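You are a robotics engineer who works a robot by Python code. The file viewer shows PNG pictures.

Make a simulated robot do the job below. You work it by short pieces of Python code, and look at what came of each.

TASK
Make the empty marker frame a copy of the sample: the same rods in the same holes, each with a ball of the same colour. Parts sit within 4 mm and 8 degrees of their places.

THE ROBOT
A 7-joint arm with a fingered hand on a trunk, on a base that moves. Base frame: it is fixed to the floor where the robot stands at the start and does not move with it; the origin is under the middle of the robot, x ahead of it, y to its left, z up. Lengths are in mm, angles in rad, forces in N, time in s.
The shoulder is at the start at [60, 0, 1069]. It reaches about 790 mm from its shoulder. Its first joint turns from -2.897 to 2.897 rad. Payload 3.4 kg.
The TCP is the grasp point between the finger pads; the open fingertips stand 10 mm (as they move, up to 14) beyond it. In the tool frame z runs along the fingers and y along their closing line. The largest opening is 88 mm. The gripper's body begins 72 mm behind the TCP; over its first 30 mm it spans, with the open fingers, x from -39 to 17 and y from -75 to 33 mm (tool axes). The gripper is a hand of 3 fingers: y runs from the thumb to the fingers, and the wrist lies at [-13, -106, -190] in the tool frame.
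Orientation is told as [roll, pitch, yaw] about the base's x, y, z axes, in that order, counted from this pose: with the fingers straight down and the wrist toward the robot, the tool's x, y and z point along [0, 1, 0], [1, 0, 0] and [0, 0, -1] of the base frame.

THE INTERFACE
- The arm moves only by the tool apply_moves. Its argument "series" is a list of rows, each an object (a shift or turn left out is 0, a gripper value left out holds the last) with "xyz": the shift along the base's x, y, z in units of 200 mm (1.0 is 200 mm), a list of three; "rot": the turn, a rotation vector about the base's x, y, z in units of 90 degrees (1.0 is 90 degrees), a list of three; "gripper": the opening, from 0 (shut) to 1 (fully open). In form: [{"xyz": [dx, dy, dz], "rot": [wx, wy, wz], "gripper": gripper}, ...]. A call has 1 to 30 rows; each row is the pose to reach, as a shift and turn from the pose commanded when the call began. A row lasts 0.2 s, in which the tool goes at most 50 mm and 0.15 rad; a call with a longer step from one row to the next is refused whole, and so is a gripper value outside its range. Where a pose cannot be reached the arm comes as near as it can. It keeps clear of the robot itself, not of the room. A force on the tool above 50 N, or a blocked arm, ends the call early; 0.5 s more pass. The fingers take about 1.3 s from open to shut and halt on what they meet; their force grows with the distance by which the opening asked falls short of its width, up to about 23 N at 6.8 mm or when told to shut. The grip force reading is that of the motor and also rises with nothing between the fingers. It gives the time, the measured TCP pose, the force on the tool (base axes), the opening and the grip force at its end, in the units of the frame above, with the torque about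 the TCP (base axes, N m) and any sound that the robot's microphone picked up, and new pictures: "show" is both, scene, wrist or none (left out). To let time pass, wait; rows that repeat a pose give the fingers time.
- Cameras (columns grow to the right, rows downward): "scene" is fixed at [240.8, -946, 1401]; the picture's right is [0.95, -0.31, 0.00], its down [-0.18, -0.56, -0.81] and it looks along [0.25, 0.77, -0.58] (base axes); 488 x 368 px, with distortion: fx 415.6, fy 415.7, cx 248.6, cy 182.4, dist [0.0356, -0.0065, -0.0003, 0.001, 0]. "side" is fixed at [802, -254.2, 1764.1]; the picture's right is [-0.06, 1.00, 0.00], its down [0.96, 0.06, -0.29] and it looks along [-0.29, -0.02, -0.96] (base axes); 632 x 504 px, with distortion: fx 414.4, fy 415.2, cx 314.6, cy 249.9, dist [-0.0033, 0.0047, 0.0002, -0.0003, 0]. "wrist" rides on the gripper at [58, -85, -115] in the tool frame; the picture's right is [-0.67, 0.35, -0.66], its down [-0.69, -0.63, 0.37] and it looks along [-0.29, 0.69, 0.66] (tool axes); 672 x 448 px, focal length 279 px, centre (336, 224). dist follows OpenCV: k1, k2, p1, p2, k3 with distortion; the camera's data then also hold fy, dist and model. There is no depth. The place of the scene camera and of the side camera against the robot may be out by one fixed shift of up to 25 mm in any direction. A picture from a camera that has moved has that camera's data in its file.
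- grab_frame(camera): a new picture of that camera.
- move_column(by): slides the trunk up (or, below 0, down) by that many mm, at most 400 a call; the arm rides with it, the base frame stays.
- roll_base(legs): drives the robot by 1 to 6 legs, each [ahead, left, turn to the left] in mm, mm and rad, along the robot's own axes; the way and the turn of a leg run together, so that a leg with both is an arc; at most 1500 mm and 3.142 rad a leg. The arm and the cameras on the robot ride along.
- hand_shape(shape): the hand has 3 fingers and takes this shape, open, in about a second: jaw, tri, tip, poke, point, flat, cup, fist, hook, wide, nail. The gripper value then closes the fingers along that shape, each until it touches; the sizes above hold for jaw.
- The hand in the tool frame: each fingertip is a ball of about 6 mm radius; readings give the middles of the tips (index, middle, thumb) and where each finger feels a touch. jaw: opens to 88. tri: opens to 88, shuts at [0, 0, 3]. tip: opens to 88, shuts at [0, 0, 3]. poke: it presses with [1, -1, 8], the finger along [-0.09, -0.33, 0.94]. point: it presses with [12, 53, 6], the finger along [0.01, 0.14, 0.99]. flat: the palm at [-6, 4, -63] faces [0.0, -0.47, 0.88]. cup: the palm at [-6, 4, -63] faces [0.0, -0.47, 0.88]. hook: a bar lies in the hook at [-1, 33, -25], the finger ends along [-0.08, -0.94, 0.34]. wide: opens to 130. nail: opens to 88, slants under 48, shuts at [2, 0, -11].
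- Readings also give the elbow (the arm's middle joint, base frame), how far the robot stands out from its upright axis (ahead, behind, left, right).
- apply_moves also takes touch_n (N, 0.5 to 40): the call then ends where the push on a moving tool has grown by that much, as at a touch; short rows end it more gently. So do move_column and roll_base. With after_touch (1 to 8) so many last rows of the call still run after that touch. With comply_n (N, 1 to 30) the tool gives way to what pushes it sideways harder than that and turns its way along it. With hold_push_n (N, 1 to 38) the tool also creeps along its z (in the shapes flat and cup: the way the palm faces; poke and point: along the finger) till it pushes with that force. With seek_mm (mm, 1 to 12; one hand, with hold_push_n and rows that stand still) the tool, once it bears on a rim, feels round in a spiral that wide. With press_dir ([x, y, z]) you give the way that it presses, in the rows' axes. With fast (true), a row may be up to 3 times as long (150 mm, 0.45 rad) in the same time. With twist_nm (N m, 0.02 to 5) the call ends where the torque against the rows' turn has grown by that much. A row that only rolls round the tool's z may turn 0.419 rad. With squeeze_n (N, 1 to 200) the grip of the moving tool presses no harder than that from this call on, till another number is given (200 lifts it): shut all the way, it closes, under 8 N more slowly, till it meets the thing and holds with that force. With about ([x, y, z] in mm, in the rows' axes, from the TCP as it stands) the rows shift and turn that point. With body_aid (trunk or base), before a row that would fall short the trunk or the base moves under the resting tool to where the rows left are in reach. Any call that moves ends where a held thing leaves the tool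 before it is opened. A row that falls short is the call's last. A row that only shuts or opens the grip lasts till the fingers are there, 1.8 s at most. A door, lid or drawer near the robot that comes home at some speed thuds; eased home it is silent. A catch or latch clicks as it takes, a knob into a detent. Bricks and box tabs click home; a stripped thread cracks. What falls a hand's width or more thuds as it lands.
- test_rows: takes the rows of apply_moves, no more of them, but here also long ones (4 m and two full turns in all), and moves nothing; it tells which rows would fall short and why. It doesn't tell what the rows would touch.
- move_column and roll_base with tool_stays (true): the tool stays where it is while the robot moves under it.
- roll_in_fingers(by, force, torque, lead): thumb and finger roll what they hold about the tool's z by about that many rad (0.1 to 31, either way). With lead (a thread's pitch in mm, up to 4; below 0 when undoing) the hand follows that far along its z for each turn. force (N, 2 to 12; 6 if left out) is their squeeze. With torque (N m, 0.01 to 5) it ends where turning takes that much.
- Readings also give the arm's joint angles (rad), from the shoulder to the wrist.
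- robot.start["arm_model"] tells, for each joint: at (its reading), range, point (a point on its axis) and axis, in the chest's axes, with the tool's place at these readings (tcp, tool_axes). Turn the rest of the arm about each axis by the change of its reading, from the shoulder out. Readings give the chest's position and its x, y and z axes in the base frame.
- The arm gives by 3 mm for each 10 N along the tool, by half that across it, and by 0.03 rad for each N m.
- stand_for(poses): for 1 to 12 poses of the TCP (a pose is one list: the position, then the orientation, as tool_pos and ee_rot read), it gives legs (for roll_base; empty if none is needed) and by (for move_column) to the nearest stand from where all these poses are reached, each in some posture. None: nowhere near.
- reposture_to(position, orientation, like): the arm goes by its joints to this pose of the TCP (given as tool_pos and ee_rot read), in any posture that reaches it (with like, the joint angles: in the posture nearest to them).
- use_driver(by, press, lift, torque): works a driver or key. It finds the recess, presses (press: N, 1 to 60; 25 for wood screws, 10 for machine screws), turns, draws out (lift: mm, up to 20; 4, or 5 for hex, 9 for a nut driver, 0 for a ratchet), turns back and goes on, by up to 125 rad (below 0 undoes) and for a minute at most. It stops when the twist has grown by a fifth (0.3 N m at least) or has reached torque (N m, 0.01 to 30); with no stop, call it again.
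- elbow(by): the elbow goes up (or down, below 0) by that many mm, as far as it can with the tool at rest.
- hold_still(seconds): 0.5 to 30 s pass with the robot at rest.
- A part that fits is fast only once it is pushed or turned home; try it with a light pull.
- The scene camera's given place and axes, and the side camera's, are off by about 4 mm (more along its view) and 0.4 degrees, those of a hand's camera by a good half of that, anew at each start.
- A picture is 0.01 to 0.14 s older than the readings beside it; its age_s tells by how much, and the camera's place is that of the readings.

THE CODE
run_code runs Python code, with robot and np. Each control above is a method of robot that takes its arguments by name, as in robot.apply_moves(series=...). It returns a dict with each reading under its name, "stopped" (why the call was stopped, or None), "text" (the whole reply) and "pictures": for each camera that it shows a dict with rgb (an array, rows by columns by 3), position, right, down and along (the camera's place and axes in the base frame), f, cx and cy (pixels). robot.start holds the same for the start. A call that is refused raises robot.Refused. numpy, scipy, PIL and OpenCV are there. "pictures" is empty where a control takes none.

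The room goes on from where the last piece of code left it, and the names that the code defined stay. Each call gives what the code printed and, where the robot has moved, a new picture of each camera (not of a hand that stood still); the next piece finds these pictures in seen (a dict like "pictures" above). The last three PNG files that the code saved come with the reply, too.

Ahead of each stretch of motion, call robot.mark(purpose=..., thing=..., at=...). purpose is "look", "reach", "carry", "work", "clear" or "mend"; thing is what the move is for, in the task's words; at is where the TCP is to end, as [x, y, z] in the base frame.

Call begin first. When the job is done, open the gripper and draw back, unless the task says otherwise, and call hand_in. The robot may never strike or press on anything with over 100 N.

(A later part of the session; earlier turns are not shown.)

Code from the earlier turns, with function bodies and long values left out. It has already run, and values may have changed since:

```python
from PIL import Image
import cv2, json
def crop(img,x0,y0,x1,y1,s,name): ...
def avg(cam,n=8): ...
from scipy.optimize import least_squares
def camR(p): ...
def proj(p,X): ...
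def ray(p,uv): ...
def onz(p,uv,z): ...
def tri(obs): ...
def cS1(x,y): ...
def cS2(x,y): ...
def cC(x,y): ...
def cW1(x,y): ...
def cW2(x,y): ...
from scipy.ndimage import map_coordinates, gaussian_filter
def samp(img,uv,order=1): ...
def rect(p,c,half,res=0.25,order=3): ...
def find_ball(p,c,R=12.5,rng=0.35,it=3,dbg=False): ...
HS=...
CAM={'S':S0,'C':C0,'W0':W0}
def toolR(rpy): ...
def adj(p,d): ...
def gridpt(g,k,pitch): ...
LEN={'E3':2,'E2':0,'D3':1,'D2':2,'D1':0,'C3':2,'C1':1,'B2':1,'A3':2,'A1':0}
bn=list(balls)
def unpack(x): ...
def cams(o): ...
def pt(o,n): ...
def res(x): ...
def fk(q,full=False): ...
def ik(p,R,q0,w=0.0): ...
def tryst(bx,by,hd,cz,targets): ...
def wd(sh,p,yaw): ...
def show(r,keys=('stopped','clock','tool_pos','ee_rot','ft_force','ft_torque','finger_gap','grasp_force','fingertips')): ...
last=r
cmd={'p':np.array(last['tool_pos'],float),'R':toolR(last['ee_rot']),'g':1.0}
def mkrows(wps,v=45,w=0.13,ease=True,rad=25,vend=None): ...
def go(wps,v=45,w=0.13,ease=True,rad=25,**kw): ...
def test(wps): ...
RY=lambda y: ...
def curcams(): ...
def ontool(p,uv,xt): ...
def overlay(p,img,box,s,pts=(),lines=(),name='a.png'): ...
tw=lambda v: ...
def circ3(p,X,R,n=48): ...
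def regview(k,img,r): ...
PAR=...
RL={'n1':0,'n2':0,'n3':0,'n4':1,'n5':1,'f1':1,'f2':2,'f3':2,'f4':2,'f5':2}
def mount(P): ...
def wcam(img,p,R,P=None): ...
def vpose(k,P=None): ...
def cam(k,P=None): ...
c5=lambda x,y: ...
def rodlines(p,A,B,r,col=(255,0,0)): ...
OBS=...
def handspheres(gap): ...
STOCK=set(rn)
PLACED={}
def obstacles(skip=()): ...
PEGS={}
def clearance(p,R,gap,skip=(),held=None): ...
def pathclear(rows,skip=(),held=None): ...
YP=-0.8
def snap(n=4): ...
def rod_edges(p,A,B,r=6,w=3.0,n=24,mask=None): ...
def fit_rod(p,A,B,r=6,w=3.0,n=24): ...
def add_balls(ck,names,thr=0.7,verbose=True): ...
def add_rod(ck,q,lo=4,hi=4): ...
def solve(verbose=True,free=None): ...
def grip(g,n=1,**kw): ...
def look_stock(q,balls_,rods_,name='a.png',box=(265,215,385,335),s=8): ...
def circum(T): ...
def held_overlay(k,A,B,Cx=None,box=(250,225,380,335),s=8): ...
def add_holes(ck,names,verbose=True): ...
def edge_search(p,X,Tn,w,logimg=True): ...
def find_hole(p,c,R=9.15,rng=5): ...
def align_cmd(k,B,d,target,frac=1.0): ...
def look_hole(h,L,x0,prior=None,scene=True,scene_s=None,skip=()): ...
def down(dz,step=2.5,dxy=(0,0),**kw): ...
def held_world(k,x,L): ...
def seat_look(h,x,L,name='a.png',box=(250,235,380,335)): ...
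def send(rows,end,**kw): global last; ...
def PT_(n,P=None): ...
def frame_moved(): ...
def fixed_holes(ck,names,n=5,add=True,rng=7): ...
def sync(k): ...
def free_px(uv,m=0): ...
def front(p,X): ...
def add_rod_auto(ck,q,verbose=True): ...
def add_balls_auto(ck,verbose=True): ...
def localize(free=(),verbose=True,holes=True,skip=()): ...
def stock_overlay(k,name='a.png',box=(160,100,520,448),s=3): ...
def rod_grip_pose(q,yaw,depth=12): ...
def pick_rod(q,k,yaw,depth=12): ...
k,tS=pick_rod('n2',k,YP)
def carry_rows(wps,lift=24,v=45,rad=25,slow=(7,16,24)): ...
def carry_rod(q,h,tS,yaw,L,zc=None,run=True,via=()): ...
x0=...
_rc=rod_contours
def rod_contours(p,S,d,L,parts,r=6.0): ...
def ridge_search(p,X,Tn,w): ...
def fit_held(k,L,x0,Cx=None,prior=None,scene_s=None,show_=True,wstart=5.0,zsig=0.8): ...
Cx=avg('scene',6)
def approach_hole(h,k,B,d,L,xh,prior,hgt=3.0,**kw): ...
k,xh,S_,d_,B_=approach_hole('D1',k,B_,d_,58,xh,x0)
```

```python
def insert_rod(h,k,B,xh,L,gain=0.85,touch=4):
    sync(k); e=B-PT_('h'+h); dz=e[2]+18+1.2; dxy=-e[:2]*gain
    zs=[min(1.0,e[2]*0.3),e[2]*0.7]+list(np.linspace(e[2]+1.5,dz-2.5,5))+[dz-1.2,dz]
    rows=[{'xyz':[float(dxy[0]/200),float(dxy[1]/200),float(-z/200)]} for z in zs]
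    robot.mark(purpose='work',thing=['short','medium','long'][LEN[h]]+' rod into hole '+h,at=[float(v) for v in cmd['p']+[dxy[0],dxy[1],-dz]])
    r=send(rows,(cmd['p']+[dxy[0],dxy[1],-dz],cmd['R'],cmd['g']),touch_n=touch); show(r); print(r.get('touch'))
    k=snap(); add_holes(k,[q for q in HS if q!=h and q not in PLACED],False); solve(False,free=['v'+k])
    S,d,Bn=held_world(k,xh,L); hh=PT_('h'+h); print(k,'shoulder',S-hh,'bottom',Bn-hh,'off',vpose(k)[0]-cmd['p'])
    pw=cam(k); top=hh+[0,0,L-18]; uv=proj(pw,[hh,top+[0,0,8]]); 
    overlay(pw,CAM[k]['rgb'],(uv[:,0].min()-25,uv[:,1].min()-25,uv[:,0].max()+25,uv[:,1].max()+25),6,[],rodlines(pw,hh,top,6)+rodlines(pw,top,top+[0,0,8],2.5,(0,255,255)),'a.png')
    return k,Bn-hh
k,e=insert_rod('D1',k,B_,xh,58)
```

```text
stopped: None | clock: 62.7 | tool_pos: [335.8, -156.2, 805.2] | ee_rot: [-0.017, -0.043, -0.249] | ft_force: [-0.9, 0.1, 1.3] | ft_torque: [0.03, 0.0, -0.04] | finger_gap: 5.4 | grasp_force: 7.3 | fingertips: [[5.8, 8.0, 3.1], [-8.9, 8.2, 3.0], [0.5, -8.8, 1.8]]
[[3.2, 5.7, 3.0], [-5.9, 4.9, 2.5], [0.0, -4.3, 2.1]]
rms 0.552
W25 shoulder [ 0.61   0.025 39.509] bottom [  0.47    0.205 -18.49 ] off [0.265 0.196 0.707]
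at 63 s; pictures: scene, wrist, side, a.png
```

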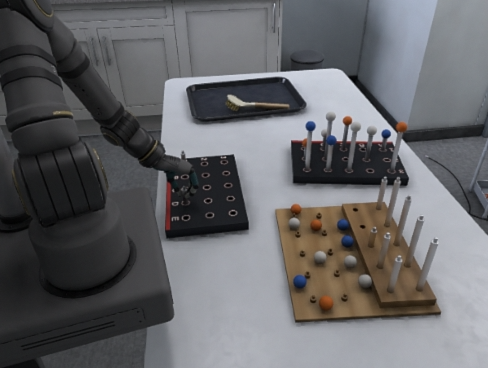

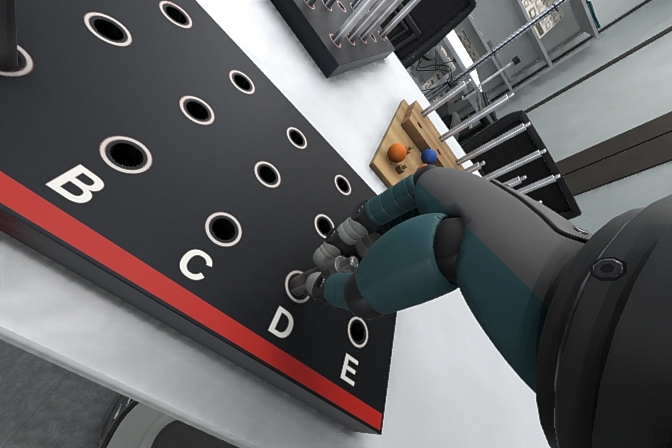

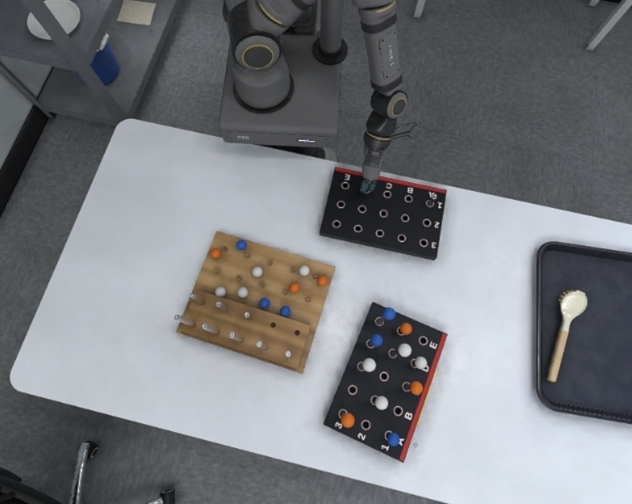

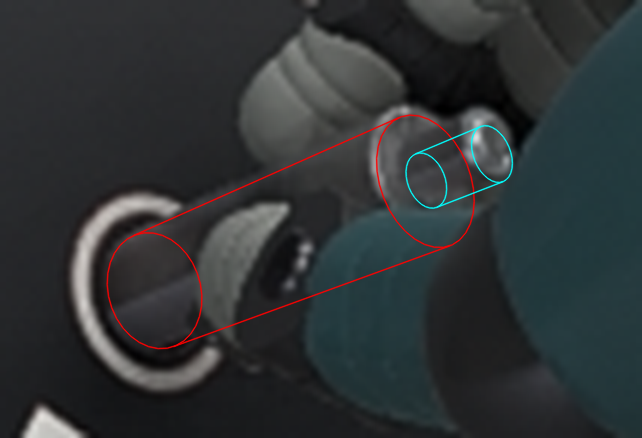

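```python
def path_rows(wps,first=(),v=45,rad=25):
    if first: return carry_rows(wps,lift=first[-1],v=v,rad=rad,slow=first)
    return mkrows(wps,v=v,rad=rad)
def release(thing,g=0.28):
    robot.mark(purpose='clear',thing=thing,at=[float(v) for v in cmd['p']+[0,0,45]]); r=grip(g); show(r); return r
def reach_rod(q,yaw,depth=12,zc=None,via=(),own=(),g=0.28):
    pg,Rg=rod_grip_pose(q,yaw,depth); hov=pg+[0,0,depth+16]
    zc=zc or max(cmd['p'][2]+58,hov[2]+25)
    rows,end=mkrows([(np.r_[cmd['p'][:2],zc],None,None)]+[(np.array(a,float),None if b is None else RY(b),None) for a,b in via]+[(np.r_[hov[:2],max(zc,hov[2]+22)],Rg,g),(hov,None,None)],rad=[22]+[60]*len(via)+[24])
    pc=pathclear(rows,own); t=robot.test_rows(series=rows)['text']; print(len(rows),pc,pathclear(rows[2:3]),t.split('\n')[0])
    if pc[0][0]>6 and 'every row is in reach' in t:
        robot.mark(purpose='reach',thing=['short','medium','long'][RL[q]]+' rod',at=[float(v) for v in pg])
        r=send(rows,end); show(r)
        k=localize(free=['r']); p4,R4=vpose(k); print('rod in tool',R4.T@(PT_('Rs'+q)-p4)); stock_overlay(k,'b.png',s=2.2); return k
    print('NOT RUN',t)
PLACED['D1']='n2'; release('short rod in hole D1')
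k=reach_rod('n3',YP,own=['D1'],zc=875)
```

```text
stopped: None | clock: 64.1 | tool_pos: [334.6, -157.7, 805.5] | ee_rot: [-0.017, -0.043, -0.249] | ft_force: [-0.3, 0.2, -0.6] | ft_torque: [-0.03, -0.02, -0.03] | finger_gap: 23.5 | grasp_force: 0.0 | fingertips: [[5.5, 18.0, 2.8], [-9.0, 18.5, 3.3], [-0.3, -19.2, 1.6]]
14 [(10.8, 'n3'), (12.9, 'f3'), (24.4, 'n4'), (26.9, 'f4')] [(0.1, 'D1'), (143.9, 'A1'), (209.7, 'w1'), (211.4, 'o1')] every row is in reach
stopped: None | clock: 67.8 | tool_pos: [684.1, -429.7, 839.4] | ee_rot: [-0.002, 0.001, -0.798] | ft_force: [-0.3, 1.4, -0.1] | ft_torque: [-0.01, 0.0, 0.01] | finger_gap: 23.6 | grasp_force: 0.0 | fingertips: [[6.2, 17.7, 2.6], [-9.0, 18.5, 3.3], [-0.3, -19.2, 1.6]]
w3 [0.8 0.4] | b2 [0.6 0.3] | b1 [0.4 0.5] | n3 [0.5 0.5 0.2] [24, 6] False | f2 [ 0.4  0.8 -0.1] [22, 22] True | f3 [-0.1 -0.1 -0.2] [20, 22] True | f1 [ 0.3  0.6 -0.2] [23, 21] True | W26 []
rms 0.564
W26 off [ 1.32 -0.16  0.44] [-0.     0.001 -0.001] d [ 0.232  0.109 -0.563]
rod in tool [-1.415  0.08  19.443]
at 68 s; pictures: scene, wrist, side, b.png
```

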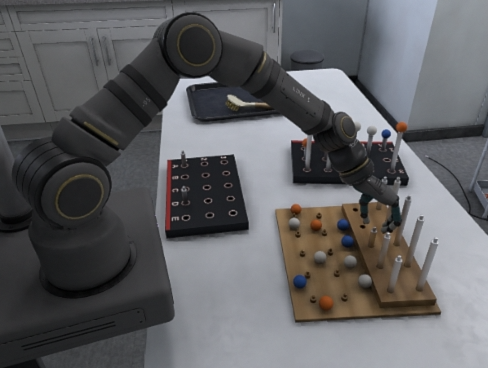

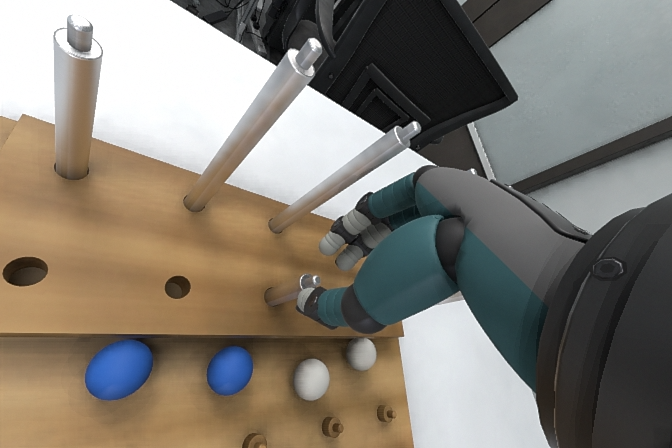

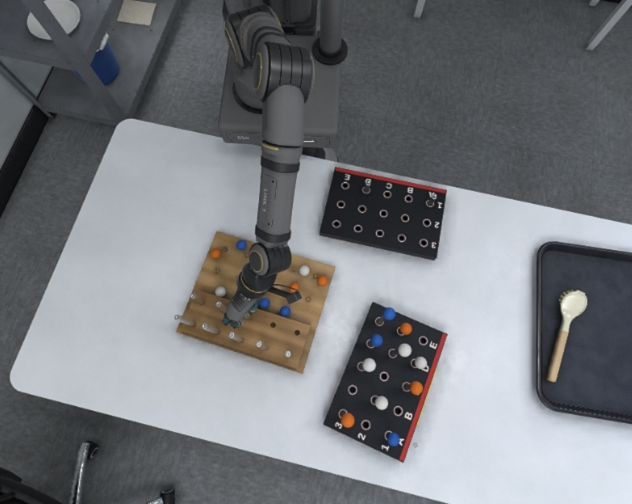

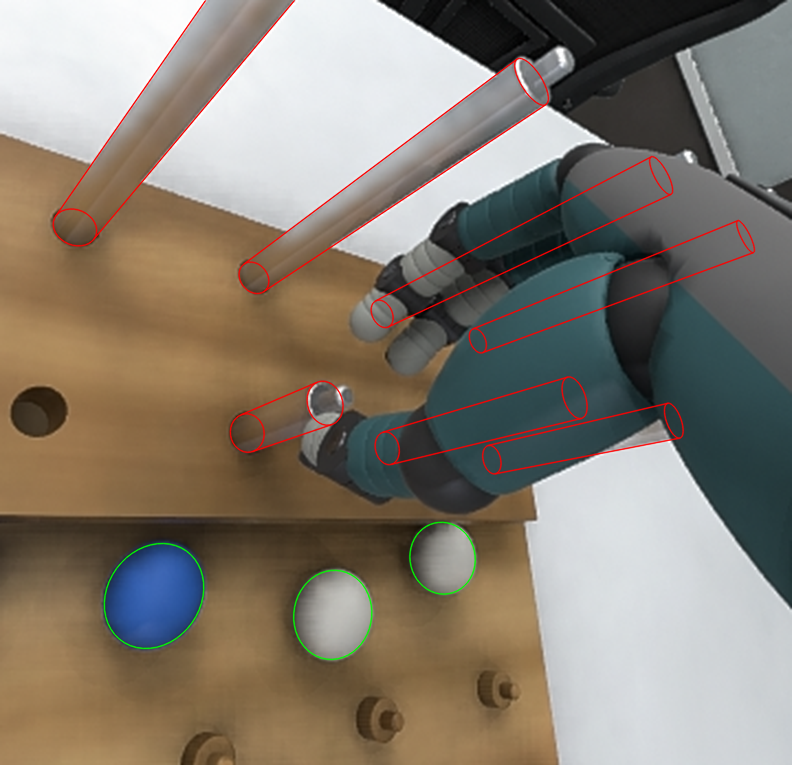

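```python
k,tS=pick_rod('n3',k,YP); Image.open('a.png').save('b.png')
def three(): 
    t=last.get('touch'); return t is not None and all(isinstance(a,(list,tuple,np.ndarray)) for a in t)
print(three())
if three() and carry_rod('n3','E2',tS,-0.4,58):
    x0=np.r_[tS,0,0]
    k,xh,S_,d_,B_=look_hole('E2',58,x0,prior=x0)
```

```text
stopped: None | clock: 71.1 | tool_pos: [682.1, -429.6, 808.7] | ee_rot: [-0.002, 0.0, -0.798] | ft_force: [0.4, 0.1, 0.3] | ft_torque: [-0.01, -0.01, 0.01] | finger_gap: 5.4 | grasp_force: 7.1 | fingertips: [[5.0, 7.6, 3.3], [-9.1, 6.2, 3.3], [-0.8, -10.0, 1.8]]
touch [[1.9, 4.7, 4.2], [-5.5, 4.4, 3.6], [0.0, -6.7, 2.7]]
rms 0.615
W27 off [-0.85 -0.02 -1.55] [-0.001  0.001 -0.001] d [ 0.068 -0.267  0.108]
rod in tool [  0.017   1.675 -10.549]
True
14 [(17.3, 'f3'), (22.0, 'n4'), (31.4, 'b2'), (34.5, 'f4')] every row is in reach
stopped: None | clock: 75.4 | tool_pos: [378.1, -221.8, 838.2] | ee_rot: [-0.001, 0.004, -0.399] | ft_force: [0.1, 0.8, 0.1] | ft_torque: [0.03, 0.0, 0.0] | finger_gap: 4.7 | grasp_force: 7.4 | fingertips: [[6.0, 7.4, 3.8], [-8.9, 6.1, 2.8], [-0.8, -10.0, 1.8]]
W28 [('E1', [-1.7, 0.9], 0.9), ('D2', [-1.7, 0.3], 0.92), ('C2', [-2.4, 0.1], 0.92), ('E3', [-1.0, 0.3], 0.95), ('D3', [-1.3, 0.1], 0.94), ('C3', [-1.7, -0.1], 0.93), ('B3', [-2.4, -0.5], 0.93)]
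rms 0.628
held [ -0.694   1.317 -11.079   0.014  -0.062] bottom in tool [ 0.138 -2.292 46.803] inl 0.91
W28 bottom - hole [-5.306  2.196 14.55 ] dir [-0.057  0.037 -0.998] off [-1.471  0.562 -0.108] [-0.     0.005  0.   ]
at 75 s; pictures: scene, wrist, side, b.png, a.png
```

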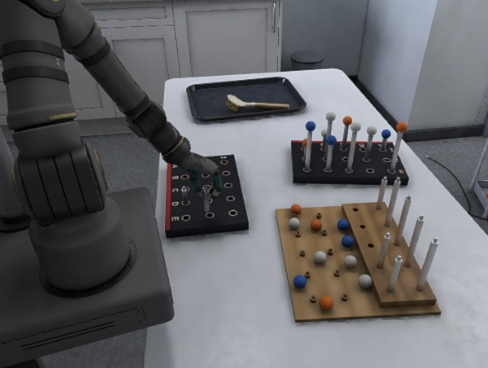

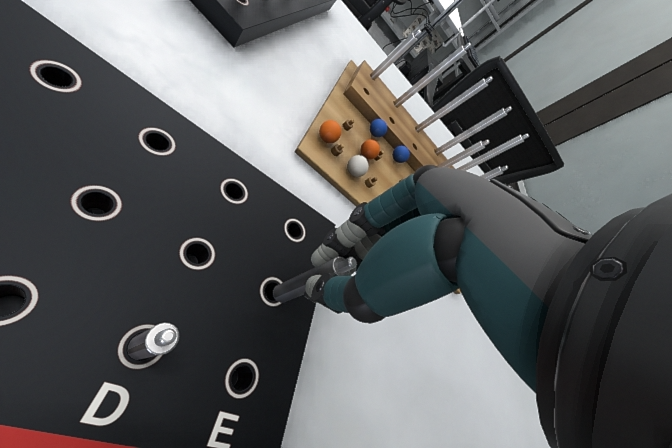

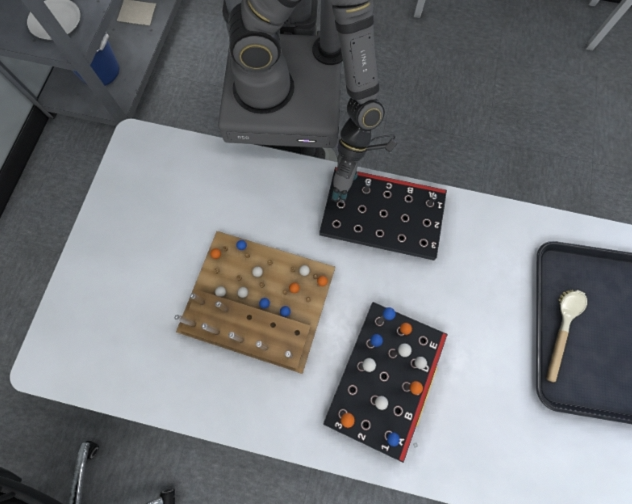

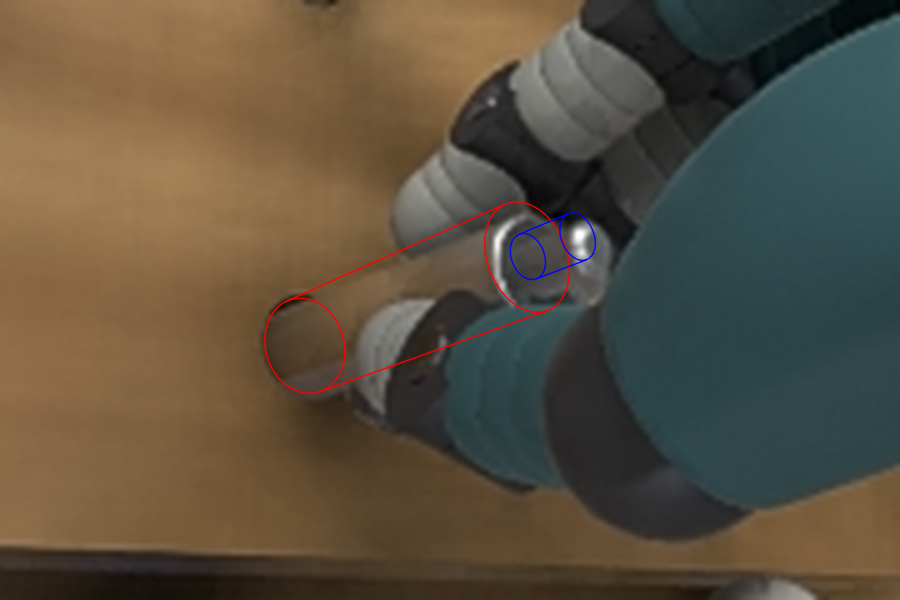

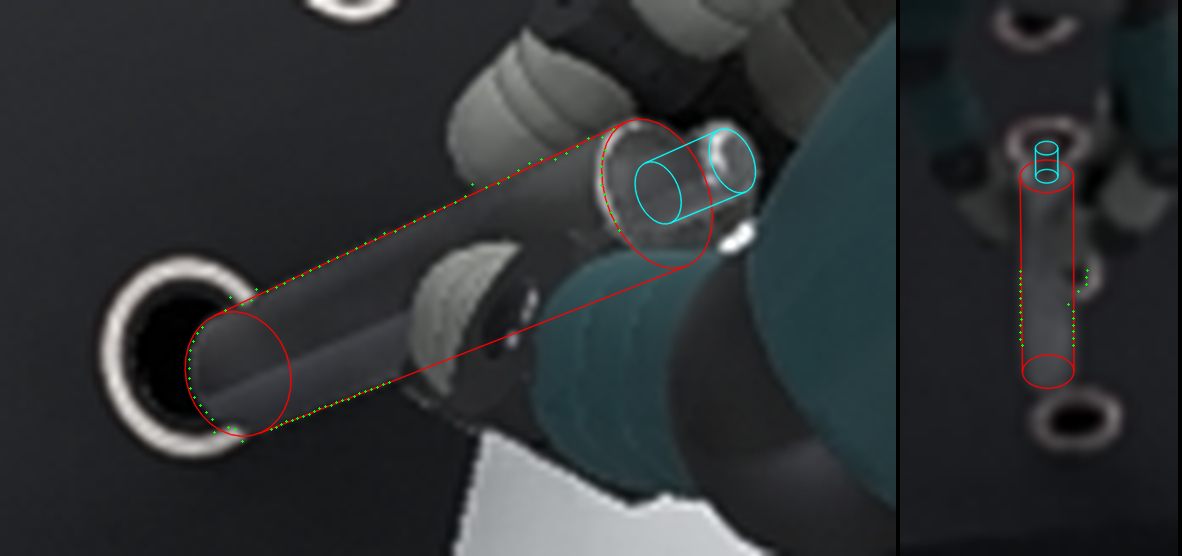

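```python
x0=np.r_[-0.9+0.0,1.0,tS[2],0,0]
k,xh,S_,d_,B_=approach_hole('E2',k,B_,d_,58,xh,x0); Image.open('a.png').save('b.png')
e=B_-PT_('hE2')
if np.hypot(*e[:2])<1.6 and np.hypot(*d_[:2])<0.02: k,e=insert_rod('E2',k,B_,xh,58)
```

```text
stopped: None | clock: 76.6 | tool_pos: [380.0, -222.5, 826.4] | ee_rot: [-0.009, -0.067, -0.398] | ft_force: [1.0, -0.5, -0.1] | ft_torque: [-0.01, 0.01, 0.02] | finger_gap: 4.7 | grasp_force: 7.3 | fingertips: [[6.0, 7.4, 3.8], [-8.9, 6.1, 2.8], [-0.8, -10.0, 1.8]]
W29 [('E1', [-1.2, 1.2], 0.9), ('D2', [-1.2, 0.8], 0.92), ('C2', [-1.7, 0.7], 0.92), ('E3', [-0.7, 0.6], 0.95), ('D3', [-0.9, 0.5], 0.94), ('C3', [-1.2, 0.4], 0.93), ('B3', [-1.7, 0.2], 0.92)]
rms 0.61
held [ -1.032   1.913 -10.393   0.015  -0.069] bottom in tool [-0.142 -2.079 47.462] inl 0.93
W29 bottom - hole [ 0.155 -0.782  2.246] dir [ 0.001  0.007 -1.   ] off [-0.268 -0.585 -0.113] [ 0.004 -0.006 -0.   ]
stopped: None | clock: 78.7 | tool_pos: [379.6, -221.7, 806.3] | ee_rot: [-0.01, -0.067, -0.397] | ft_force: [0.1, 0.5, 0.6] | ft_torque: [0.03, 0.0, 0.0] | finger_gap: 3.7 | grasp_force: 7.3 | fingertips: [[6.0, 7.4, 3.8], [-8.5, 6.2, 4.4], [0.4, -10.4, 2.1]]
[[2.7, 3.1, 4.1], [-4.7, 2.2, 4.1], [-0.4, -6.7, 3.0]]
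rms 0.596
W30 shoulder [ 0.079 -0.342 39.121] bottom [  0.113  -0.009 -18.878] off [0.092 0.172 0.321]
at 79 s; pictures: scene, wrist, side, b.png, a.png
```

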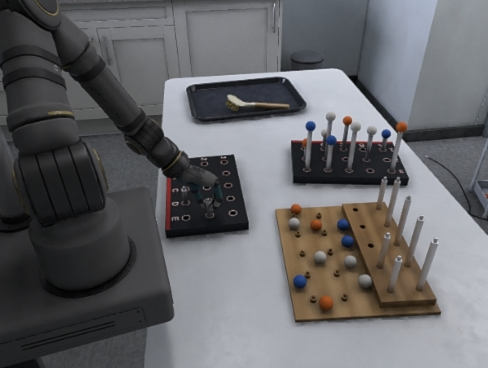

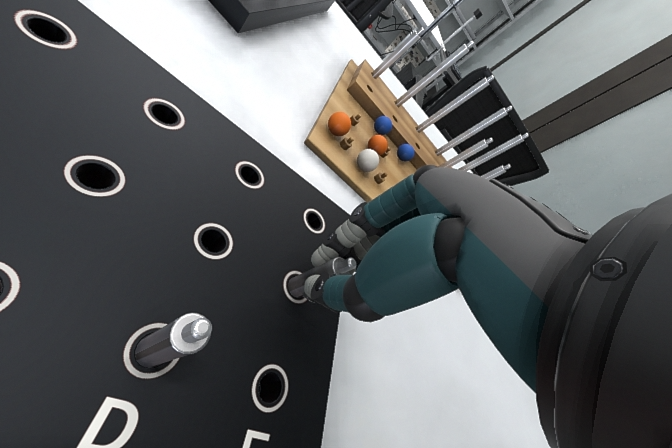

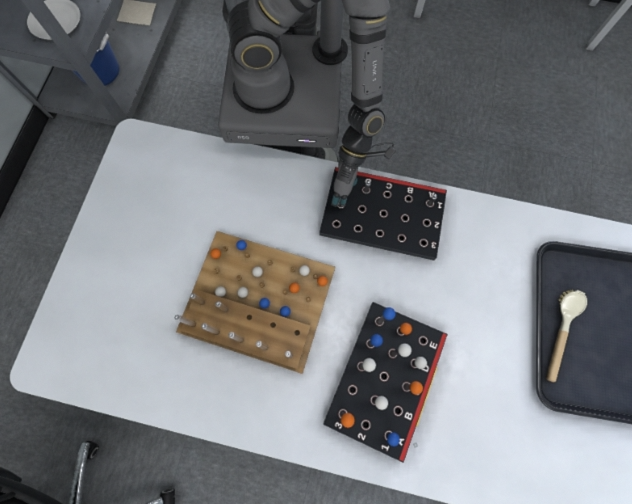

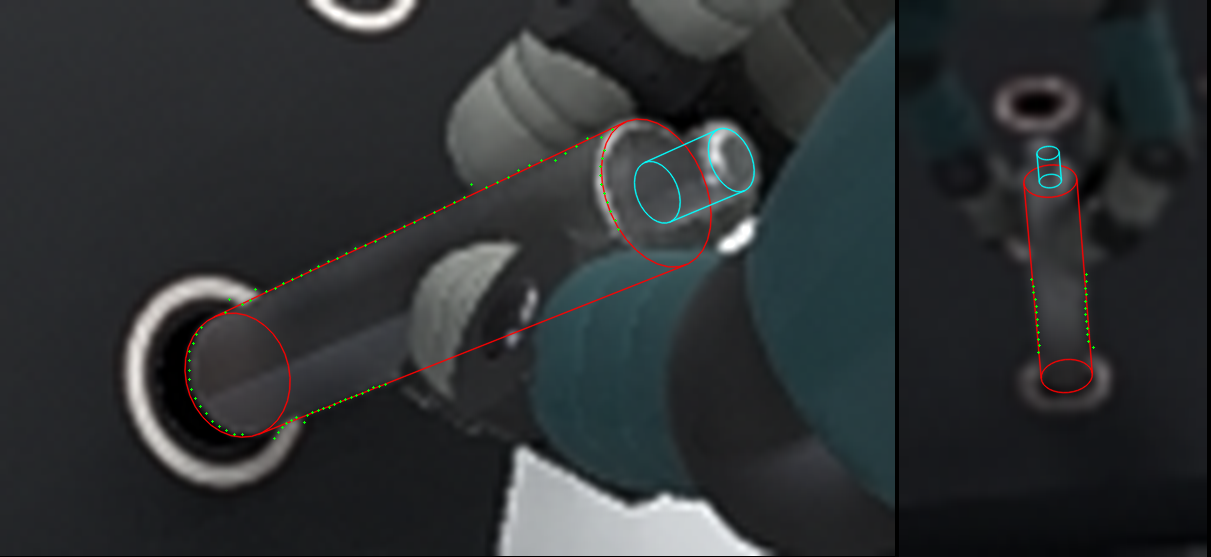

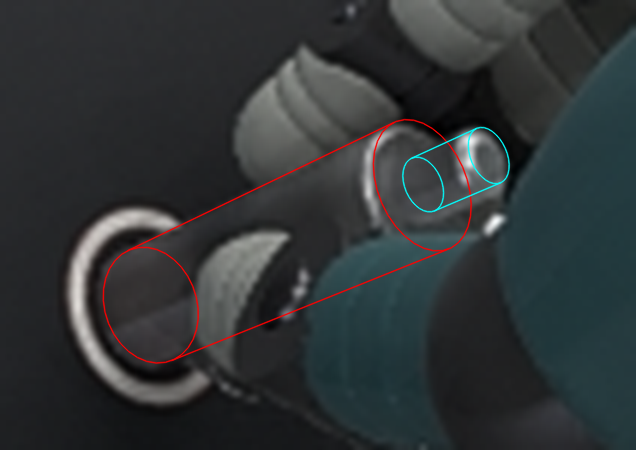

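```python
PLACED['E2']='n3'
add_balls_auto(k); print()
solve(['M','g','pitch','rz','bz','b','r'])
p3=cam('W3'); c3=lambda x,y:np.array([100+x/3,50+y/3]); zt=PAR['rz'][0]
BL=onz(p3,[c3(441,433),c3(398,865),c3(1087,866)],zt); print('block',BL)
print('block foot',tri([(p3,c3(366,871)),(cam('W2'),np.array([175,253])/2)]), 'top',tri([(p3,c3(398,865)),(cam('W2'),np.array([176,229])/2)]))
print('board corner',tri([(cam('S'),cS2(311,67)),(cam('C'),cC(153,1100))]),tri([(cam('S'),cS2(1021,281)),(cam('C'),cC(54,548))]))
pS=[(903,336),(768,296),(629,254),(493,213),(361,173),(860,476),(721,432),(582,390),(445,348),(312,303)]
pW=[None,(57,574),(224,680),(363,768),(482,843),(79,346),(226,458),(348,552),(456,632),(551,706)]
pD=[None,(58,579),(219,681),(355,767),(472,841),(79,355),(221,463),(343,556),(450,636),(544,707)]
for i,(a,b,c) in enumerate(zip(pS,pW,pD)):
    if b is not None:
        X,e=tri([(cam('S'),cS2(*a)),(cam('W2'),np.array(b)/2)]); X2,e=tri([(cam('S'),cS2(*a)),(cam('W2'),np.array(c)/2)]); print(i,X,X2)
    else: X=onz(cam('S'),cS2(*a),767)[0]
    PEGS['p%d'%i]=np.r_[X[:2],760]
ed=(BL[2]-BL[1])[:2]; ed/=np.linalg.norm(ed); nb=np.array([-ed[1],ed[0]]); print(nb,np.arctan2(nb[1],nb[0]))
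for b in bn: print(b,PT_(b),'to block',round((BL[1][:2]-PT_(b)[:2])@nb,1),'peg',round(min(np.linalg.norm(PT_(b)[:2]-q[:2]) for q in PEGS.values()),1))
```

```text
w1 [0.4 0.2] | b2 [0.2 0.1] | b1 [0.  0.4] | o1 [0.2 0.3] | 
M [-2.351  1.195 -1.034  0.001  0.001 -0.003] +- [0.629 0.531 0.734 0.001 0.001 0.001]
g [ 399.854 -112.327  777.08    -0.169] +- [0.588 0.534 0.771 0.001]
pitch [55.039 56.034] +- [0.053 0.049]
bz [771.427] +- [0.771]
b [ 584.03  -260.325  560.297 -306.069  604.959 -328.088  663.311 -345.898  646.447 -397.413  569.819 -421.944  623.212 -452.56   624.932 -507.118  503.391
 -468.829  528.956 -530.919] +- 
rz [777.355 819.354 826.963] +- [1.011 0.869 0.836]
r [ 712.741 -313.163  698.28  -371.482  683.603 -429.849  668.962 -486.825  653.973 -545.191  766.061 -326.76   751.43  -385.026  736.622 -443.118  721.739
 -501.352  706.905 -559.383] +- 
rms 0.412
block [[ 794.364 -308.701  777.355]
 [ 694.641 -283.469  777.355]
 [ 624.45  -563.845  777.355]]
block foot (array([ 694.995, -283.657,  760.1  ]), [array([-0.02,  0.03]), array([ 0.03, -0.  ])]) top (array([ 694.555, -283.37 ,  777.377]), [array([-0.13,  0.19]), array([ 0.18, -0.02])])
board corner (array([ 465.276, -538.83 ,  758.258]), [array([ 0.06, -0.07]), array([0.12, 0.04])]) (array([ 543.382, -230.618,  758.363]), [array([-0.16,  0.22]), array([-0.26, -0.09])])
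1 [ 557.991 -335.088  769.022] [ 557.188 -335.482  765.413]
2 [ 543.045 -394.561  767.757] [ 542.581 -394.066  766.441]
3 [ 528.433 -453.225  768.396] [ 527.946 -452.453  765.121]
4 [ 514.504 -509.829  772.615] [ 513.389 -510.387  764.691]
5 [ 630.96  -292.137  771.787] [ 630.078 -292.372  766.371]
6 [ 616.242 -350.466  770.325] [ 615.275 -350.288  766.137]
7 [ 601.777 -408.481  769.308] [ 600.846 -408.547  764.876]
8 [ 587.61  -466.199  770.679] [ 586.481 -466.771  764.746]
9 [ 571.947 -522.856  773.683] [ 571.211 -523.38   767.895]
[ 0.97  -0.243] -0.2453035457542889
o1 [ 584.03  -260.325  771.427] to block 112.9 peg 22.1
w1 [ 560.297 -306.069  771.427] to block 124.8 peg 29.1
o2 [ 604.959 -328.088  771.427] to block 76.2 peg 25.1
b1 [ 663.311 -345.898  771.427] to block 15.2 peg 47.3
b2 [ 646.447 -397.413  771.427] to block 19.1 peg 46.0
w2 [ 569.819 -421.944  771.427] to block 87.5 peg 34.7
w3 [ 623.212 -452.56   771.427] to block 28.2 peg 38.1
w4 [ 624.932 -507.118  771.427] to block 13.3 peg 55.3
b3 [ 503.391 -468.829  771.427] to block 140.5 peg 29.5
o3 [ 528.956 -530.919  771.427] to block 100.6 peg 25.6
at 79 s; pictures: none, as the robot has not moved
```

```python
PEGS={'p0':np.array([572.2,-278.0,759.3]),'p1':np.array([557.4,-335.6,759.3]),'p2':np.array([542.7,-394,759.3]),'p3':np.array([528,-452.3,759.3]),'p4':np.array([513.4,-510.4,759.3]),
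      'p5':np.array([630,-292.2,759.3]),'p6':np.array([615.3,-350.3,759.3]),'p7':np.array([600.8,-408.5,759.3]),'p8':np.array([586.3,-466.7,759.3]),'p9':np.array([571.5,-524.5,759.3])}
print(onz(cam('S'),cS2(903,336),767))
def handspheres(gap):
    yf=gap/2+6
    ch=[[(5,yf,3,6),(5,yf+10,-6,7),(5,yf+15,-25,8),(5,25,-65,9)],
        [(-9.3,yf,3,6),(-10,yf+12,-5,7),(-13,yf+21,-23,8),(-15,28,-65,9)],
        [(0,-yf-0.8,3,6.5),(0,-yf-6,-10,8),(2,-yf-7,-40,11),(0,-28,-70,15)],
        [(4,20,-73,13),(0,-30,-92,22)],[(-12,20,-73,13),(-14,-30,-92,22)],
        [(-13,-45,-110,36),(-13,-106,-190,45)],[(20,-70,-135,10),(62,-92,-122,25)]]
    return np.concatenate([np.linspace(a,b,6) for c in ch for a,b in zip(c[:-1],c[1:])])
def clearance(p,R,gap,skip=(),held=None):
    H=handspheres(gap)
    if held is not None: H=np.r_[H,held]
    X=np.array(p)+H[:,:3]@R.T; out=[]
    for k,a,b,r in obstacles(skip):
        if k[0]=='p':
            dh=np.hypot(*(X[:,:2]-a[:2]).T)
            dd=np.minimum(np.hypot(np.maximum(dh-6.5,0),np.maximum(X[:,2]-765.6,0)),np.hypot(np.maximum(dh-2.5,0),np.maximum(X[:,2]-771,0)))
            out.append((round(float((dd-H[:,3]).min()),1),k)); continue
        ab=b-a; t=np.clip(((X-a)@ab)/max(ab@ab,1e-9),0,1); out.append((round(float((np.linalg.norm(X-a-t[:,None]*ab,axis=1)-r-H[:,3]).min()),1),k))
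    if 'block' not in skip:
        n0=len(H) if held is None else len(H)-len(held)
        u=(X[:n0,:2]-BL[1][:2])@nb; w=(X[:n0,:2]-BL[1][:2])@ed
        dd=np.sqrt(np.maximum(np.maximum(-u,u-103),0)**2+np.maximum(np.maximum(-w,w-289),0)**2+np.maximum(X[:n0,2]-777.4,0)**2)
        out.append((round(float((dd-H[:n0,3]).min()),1),'block'))
    return sorted(out)
BALL_T=np.array([-0.6,1.0,2.2])
def ball_pose(b,yaw): R=RY(yaw); return PT_(b)-R@BALL_T,R
for b in bn:
    s=[]
    for y in np.arange(-1.2,1.81,0.2):
        p,R=ball_pose(b,y); c=clearance(p,R,35,[b])[0]; s.append('%.1f:%.0f%s'%(y,c[0],c[1][:2]))
    print(b,' '.join(s))
```

```text
[[ 571.185 -278.265  767.   ]]
o1 -1.2:3p0 -1.0:6p0 -0.8:10p0 -0.6:14p0 -0.4:12p5 -0.2:13p5 -0.0:10p0 0.2:7p0 0.4:3p0 0.6:-0p0 0.8:-3p0 1.0:-5p0 1.2:-3p0 1.4:-0p0 1.6:3p0 1.8:6p0
w1 -1.2:-4p1 -1.0:-0p1 -0.8:0o2 -0.6:-1o2 -0.4:-2o2 -0.2:-4o2 -0.0:-2o2 0.2:3o2 0.4:4p0 0.6:1p0 0.8:-2p0 1.0:-3p0 1.2:-1o1 1.4:-4p1 1.6:-4p1 1.8:-1p1
o2 -1.2:-4p6 -1.0:-3p6 -0.8:-6p6 -0.6:-4p6 -0.4:-0p6 -0.2:3p6 -0.0:6b1 0.2:8b1 0.4:10p5 0.6:7p5 0.8:5p5 1.0:5p5 1.2:2p5 1.4:4p6 1.6:0p6 1.8:-3p6
b1 -1.2:-7bl -1.0:-7bl -0.8:-7bl -0.6:-7bl -0.4:-7bl -0.2:-7bl -0.0:-7bl 0.2:-7bl 0.4:-7bl 0.6:-7bl 0.8:-7bl 1.0:-7bl 1.2:-5bl 1.4:2bl 1.6:1bl 1.8:-4bl
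b2 -1.2:-7bl -1.0:-7bl -0.8:-7bl -0.6:-7bl -0.4:-7bl -0.2:-7bl -0.0:-7bl 0.2:-7bl 0.4:-7bl 0.6:-7bl 0.8:-7bl 1.0:-7bl 1.2:-1bl 1.4:1b1 1.6:0b1 1.8:-1bl
w2 -1.2:7p2 -1.0:4p2 -0.8:2p2 -0.6:3p2 -0.4:6p2 -0.2:4p7 -0.0:1p7 0.2:-1p7 0.4:0p7 0.6:-2p7 0.8:-2p7 1.0:1p7 1.2:4p7 1.4:8p7 1.6:10p2 1.8:6p2
w3 -1.2:-2bl -1.0:-5bl -0.8:-6bl -0.6:-7bl -0.4:-7bl -0.2:-7bl -0.0:-7bl 0.2:-7bl 0.4:-7bl 0.6:-7bl 0.8:-4bl 1.0:1bl 1.2:7bl 1.4:5b2 1.6:-1n4 1.8:-9n4
w4 -1.2:-7bl -1.0:-7bl -0.8:-7bl -0.6:-11n5 -0.4:-7bl -0.2:-7bl -0.0:-7bl 0.2:-7bl 0.4:-7bl 0.6:-8n4 0.8:-9n4 1.0:-7bl 1.2:-7bl 1.4:-8n5 1.6:-14n5 1.8:-18n5
b3 -1.2:3p4 -1.0:2p4 -0.8:6p4 -0.6:10p4 -0.4:9p3 -0.2:4p3 -0.0:1p3 0.2:-2p3 0.4:-4p3 0.6:-1p3 0.8:-4p3 1.0:-4p3 1.2:-1p3 1.4:2p3 1.6:6p3 1.8:6p4
o3 -1.2:-1p4 -1.0:-6p4 -0.8:-6p4 -0.6:-1p4 -0.4:1p4 -0.2:6p4 -0.0:4p9 0.2:4p9 0.4:2p9 0.6:4p9 0.8:8p9 1.0:11p4 1.2:7p4 1.4:3p4 1.6:-0p4 1.8:-4p4
at 79 s; pictures: none, as the robot has not moved
```

```python
CN={'b':'blue','w':'white','o':'orange'}
def reach_ball(b,yaw,zc=None,via=(),own=(),g=0.40,hov_h=42,run=True):
    pg,Rg=ball_pose(b,yaw); hov=pg+[0,0,hov_h]
    zc=zc or cmd['p'][2]+58
    rows,end=mkrows([(np.r_[cmd['p'][:2],zc],None,None)]+[(np.array(a,float),None if y is None else RY(y),None) for a,y in via]+[(np.r_[hov[:2],max(min(zc,hov[2]+60),hov[2]+25)],Rg,g),(hov,None,None)],rad=[22]+[60]*len(via)+[40])
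    pc=pathclear(rows,own); t=robot.test_rows(series=rows)['text']; print(len(rows),pc,t.split('\n')[0])
    if run and pc[0][0]>6 and 'every row is in reach' in t:
        robot.mark(purpose='reach',thing=CN[b[0]]+' ball',at=[float(v) for v in pg])
        r=send(rows,end); show(r)
        return look_ball(b)
    print('NOT RUN',t)
def look_ball(b):
    k=localize(free=['b'],holes=False)
    if not any(ob[0]==k and ob[1]==b for ob in OBS):
        p=cam(k); X=PT_(b); u,a,inl=find_ball(p,X,rng=0.25); print('target',u-proj(p,X)[0],np.sin(a)*np.linalg.norm(X-p['position']),inl)
    p4,R4=vpose(k); print('ball in tool',R4.T@(PT_(b)-p4)); stock_overlay(k,'b.png',box=(190,180,450,400),s=4); return k
release('short rod in hole E2')
k=reach_ball('b3',-0.55,own=['E2'],zc=868)
```

```text
stopped: None | clock: 80.0 | tool_pos: [379.8, -221.9, 805.9] | ee_rot: [-0.008, -0.066, -0.397] | ft_force: [0.0, 0.8, 0.1] | ft_torque: [0.02, -0.02, -0.02] | finger_gap: 23.7 | grasp_force: 0.1 | fingertips: [[5.5, 19.1, 4.5], [-9.1, 18.2, 3.7], [-0.2, -18.9, 2.1]]
10 [(28.8, 'b3'), (40.3, 'p4'), (40.7, 'p3'), (41.2, 'o3')] every row is in reach
stopped: None | clock: 82.7 | tool_pos: [504.0, -468.4, 815.6] | ee_rot: [-0.005, 0.003, -0.549] | ft_force: [1.6, -0.3, 0.2] | ft_torque: [-0.05, 0.01, 0.01] | finger_gap: 35.2 | grasp_force: 0.0 | fingertips: [[4.9, 22.7, 3.1], [-9.1, 24.0, 3.2], [0.4, -24.1, 2.1]]
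w3 [0.6 0.1] | o2 [ 1.7 -0. ] | b2 [0.8 0.2] | w4 [0.4 0.1] | b1 [1.2 0.4] | w2 [ 0.8 -0.2] | n4 [ 1.7  1.9 -0.1] [23, 11] False | n5 [ 0.9  1.2 -0.2] [22, 21] True | f5 [0.5 0.2 0.1] [17, 24] True | f3 [ 0.8  0.7 -0.2] [24, 24] True | f4 [ 0.4  0.2 -0.1] [14, 23] True | rms 0.421
W31 off [0.58 0.03 0.01] [-0.002  0.005  0.001] d [-0.199  0.393 -0.075]
target [0.559 0.211] 12.709639669994372 0.20833333333333334
ball in tool [-0.74   0.64  44.213]
at 83 s; pictures: scene, wrist, side, b.png
```

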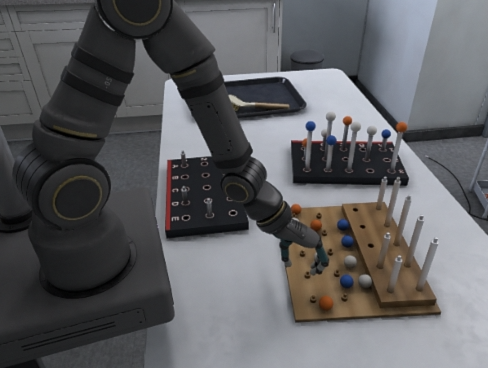

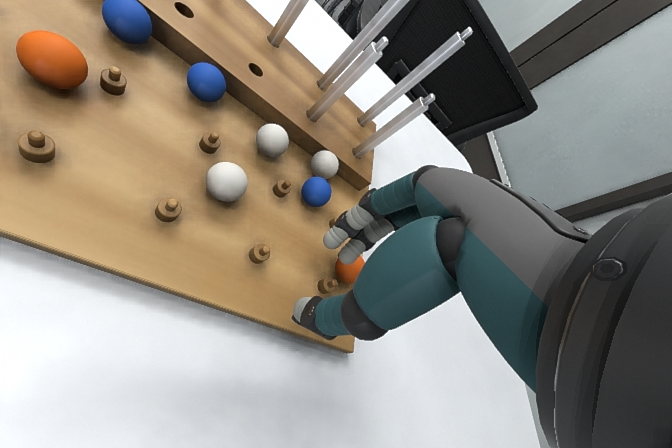

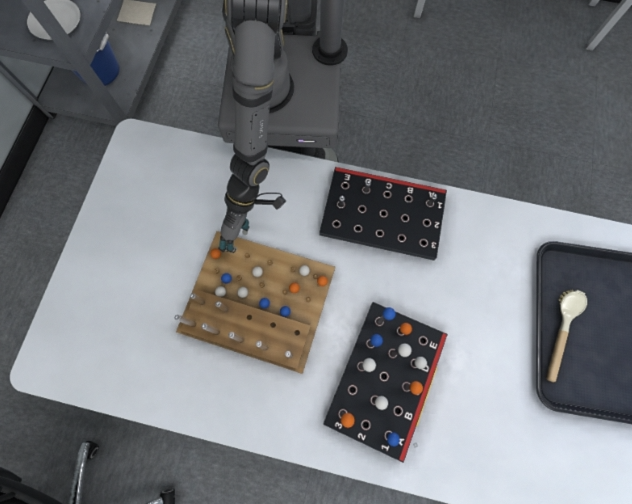

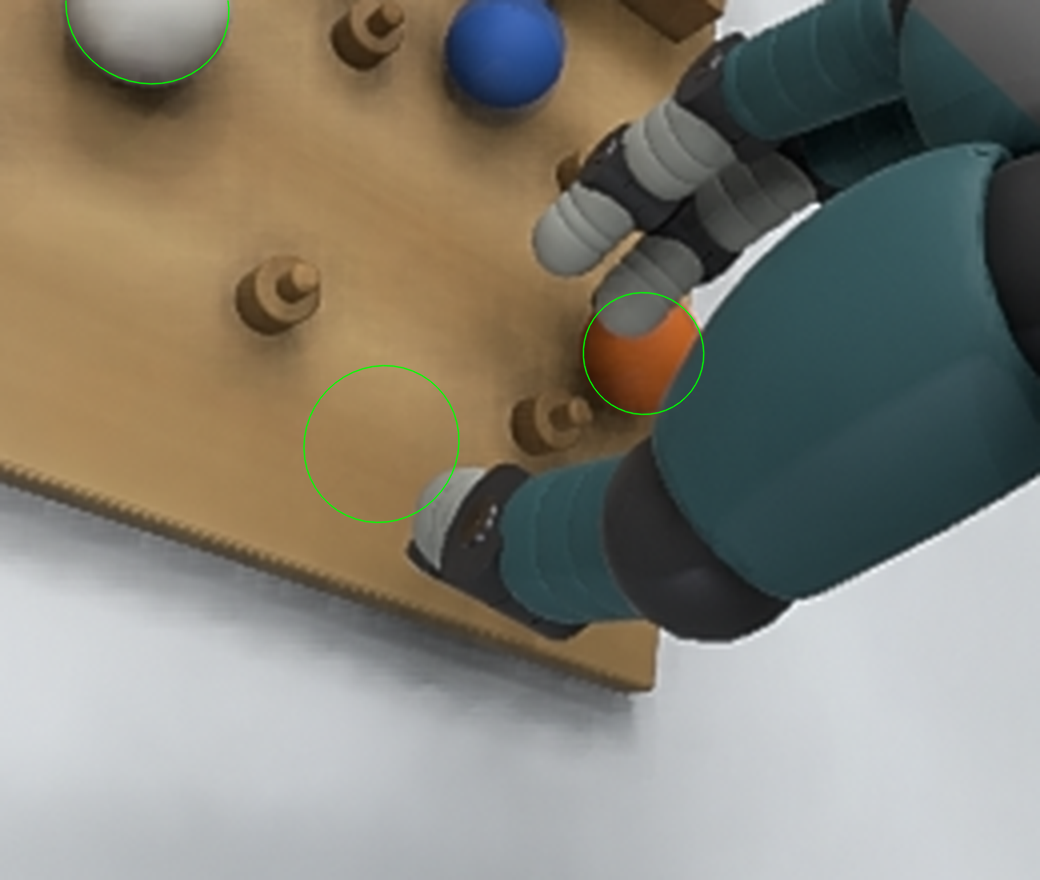

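```python
print(last['text'])
Sx=avg('side',6); Cx=avg('scene',6); Wx=avg('wrist',8)
X,e=tri([(cam('S'),(227,278.5)),(cam('C'),(346.5,281.5)),(cam(k),(316.3,192.3))]); print(X,e)
pw=dict(cam(k)); pw['rgb']=Wx['rgb']; u,a,inl=find_ball(pw,X); print(u,onz(pw,u,771.4),np.sin(a)*np.linalg.norm(X-pw['position']),inl)
def gam(img,g=0.7): return 255*(np.clip(img,0,255)/255)**g
crop(gam(Wx['rgb']),285,145,350,215,14,'a.png'); crop(gam(Sx['rgb']),200,240,270,310,12,'b.png'); crop(gam(Cx['rgb']),300,240,385,320,11,'c.png')
```

```text
clock: 82.7
tool_pos: [504.0, -468.4, 815.6]
ee_rot: [-0.005, 0.003, -0.549]
ft_force: [1.6, -0.3, 0.2]
ft_torque: [-0.05, 0.01, 0.01]
finger_gap: 35.2
grasp_force: 0.0
shape: jaw
fingertips: [[4.9, 22.7, 3.1], [-9.1, 24.0, 3.2], [0.4, -24.1, 2.1]]
joint angles: [-0.412, 0.463, -0.38, 2.402, -2.344, 0.302, 2.971]
elbow: [276.8, -383.8, 1288.2]
joints allow a turn about the tool's z of: [0.0, -0.175]
trunk travel left (down, up): [-542.0, 48.0]
robot x, y, heading: [82.8, -432.3, 0.001]
stands out: [468.0, 248.0, 266.0, 266.0]
chest position: [81.7, -431.2, 1068.7]
chest axes: [[1.0, 0.0012, 0.0003], [-0.0012, 1.0, -0.0006], [-0.0003, 0.0006, 1.0]]
[ 590.553 -495.973  770.815] [array([-0.24, -0.09]), array([ 0.06, -0.14]), array([-0.67,  0.03])]
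[316.429 192.038] [[ 590.705 -496.387  771.4  ]] 12.840426531010781 0.9027777777777778
at 83 s; pictures: a.png, b.png, c.png
```

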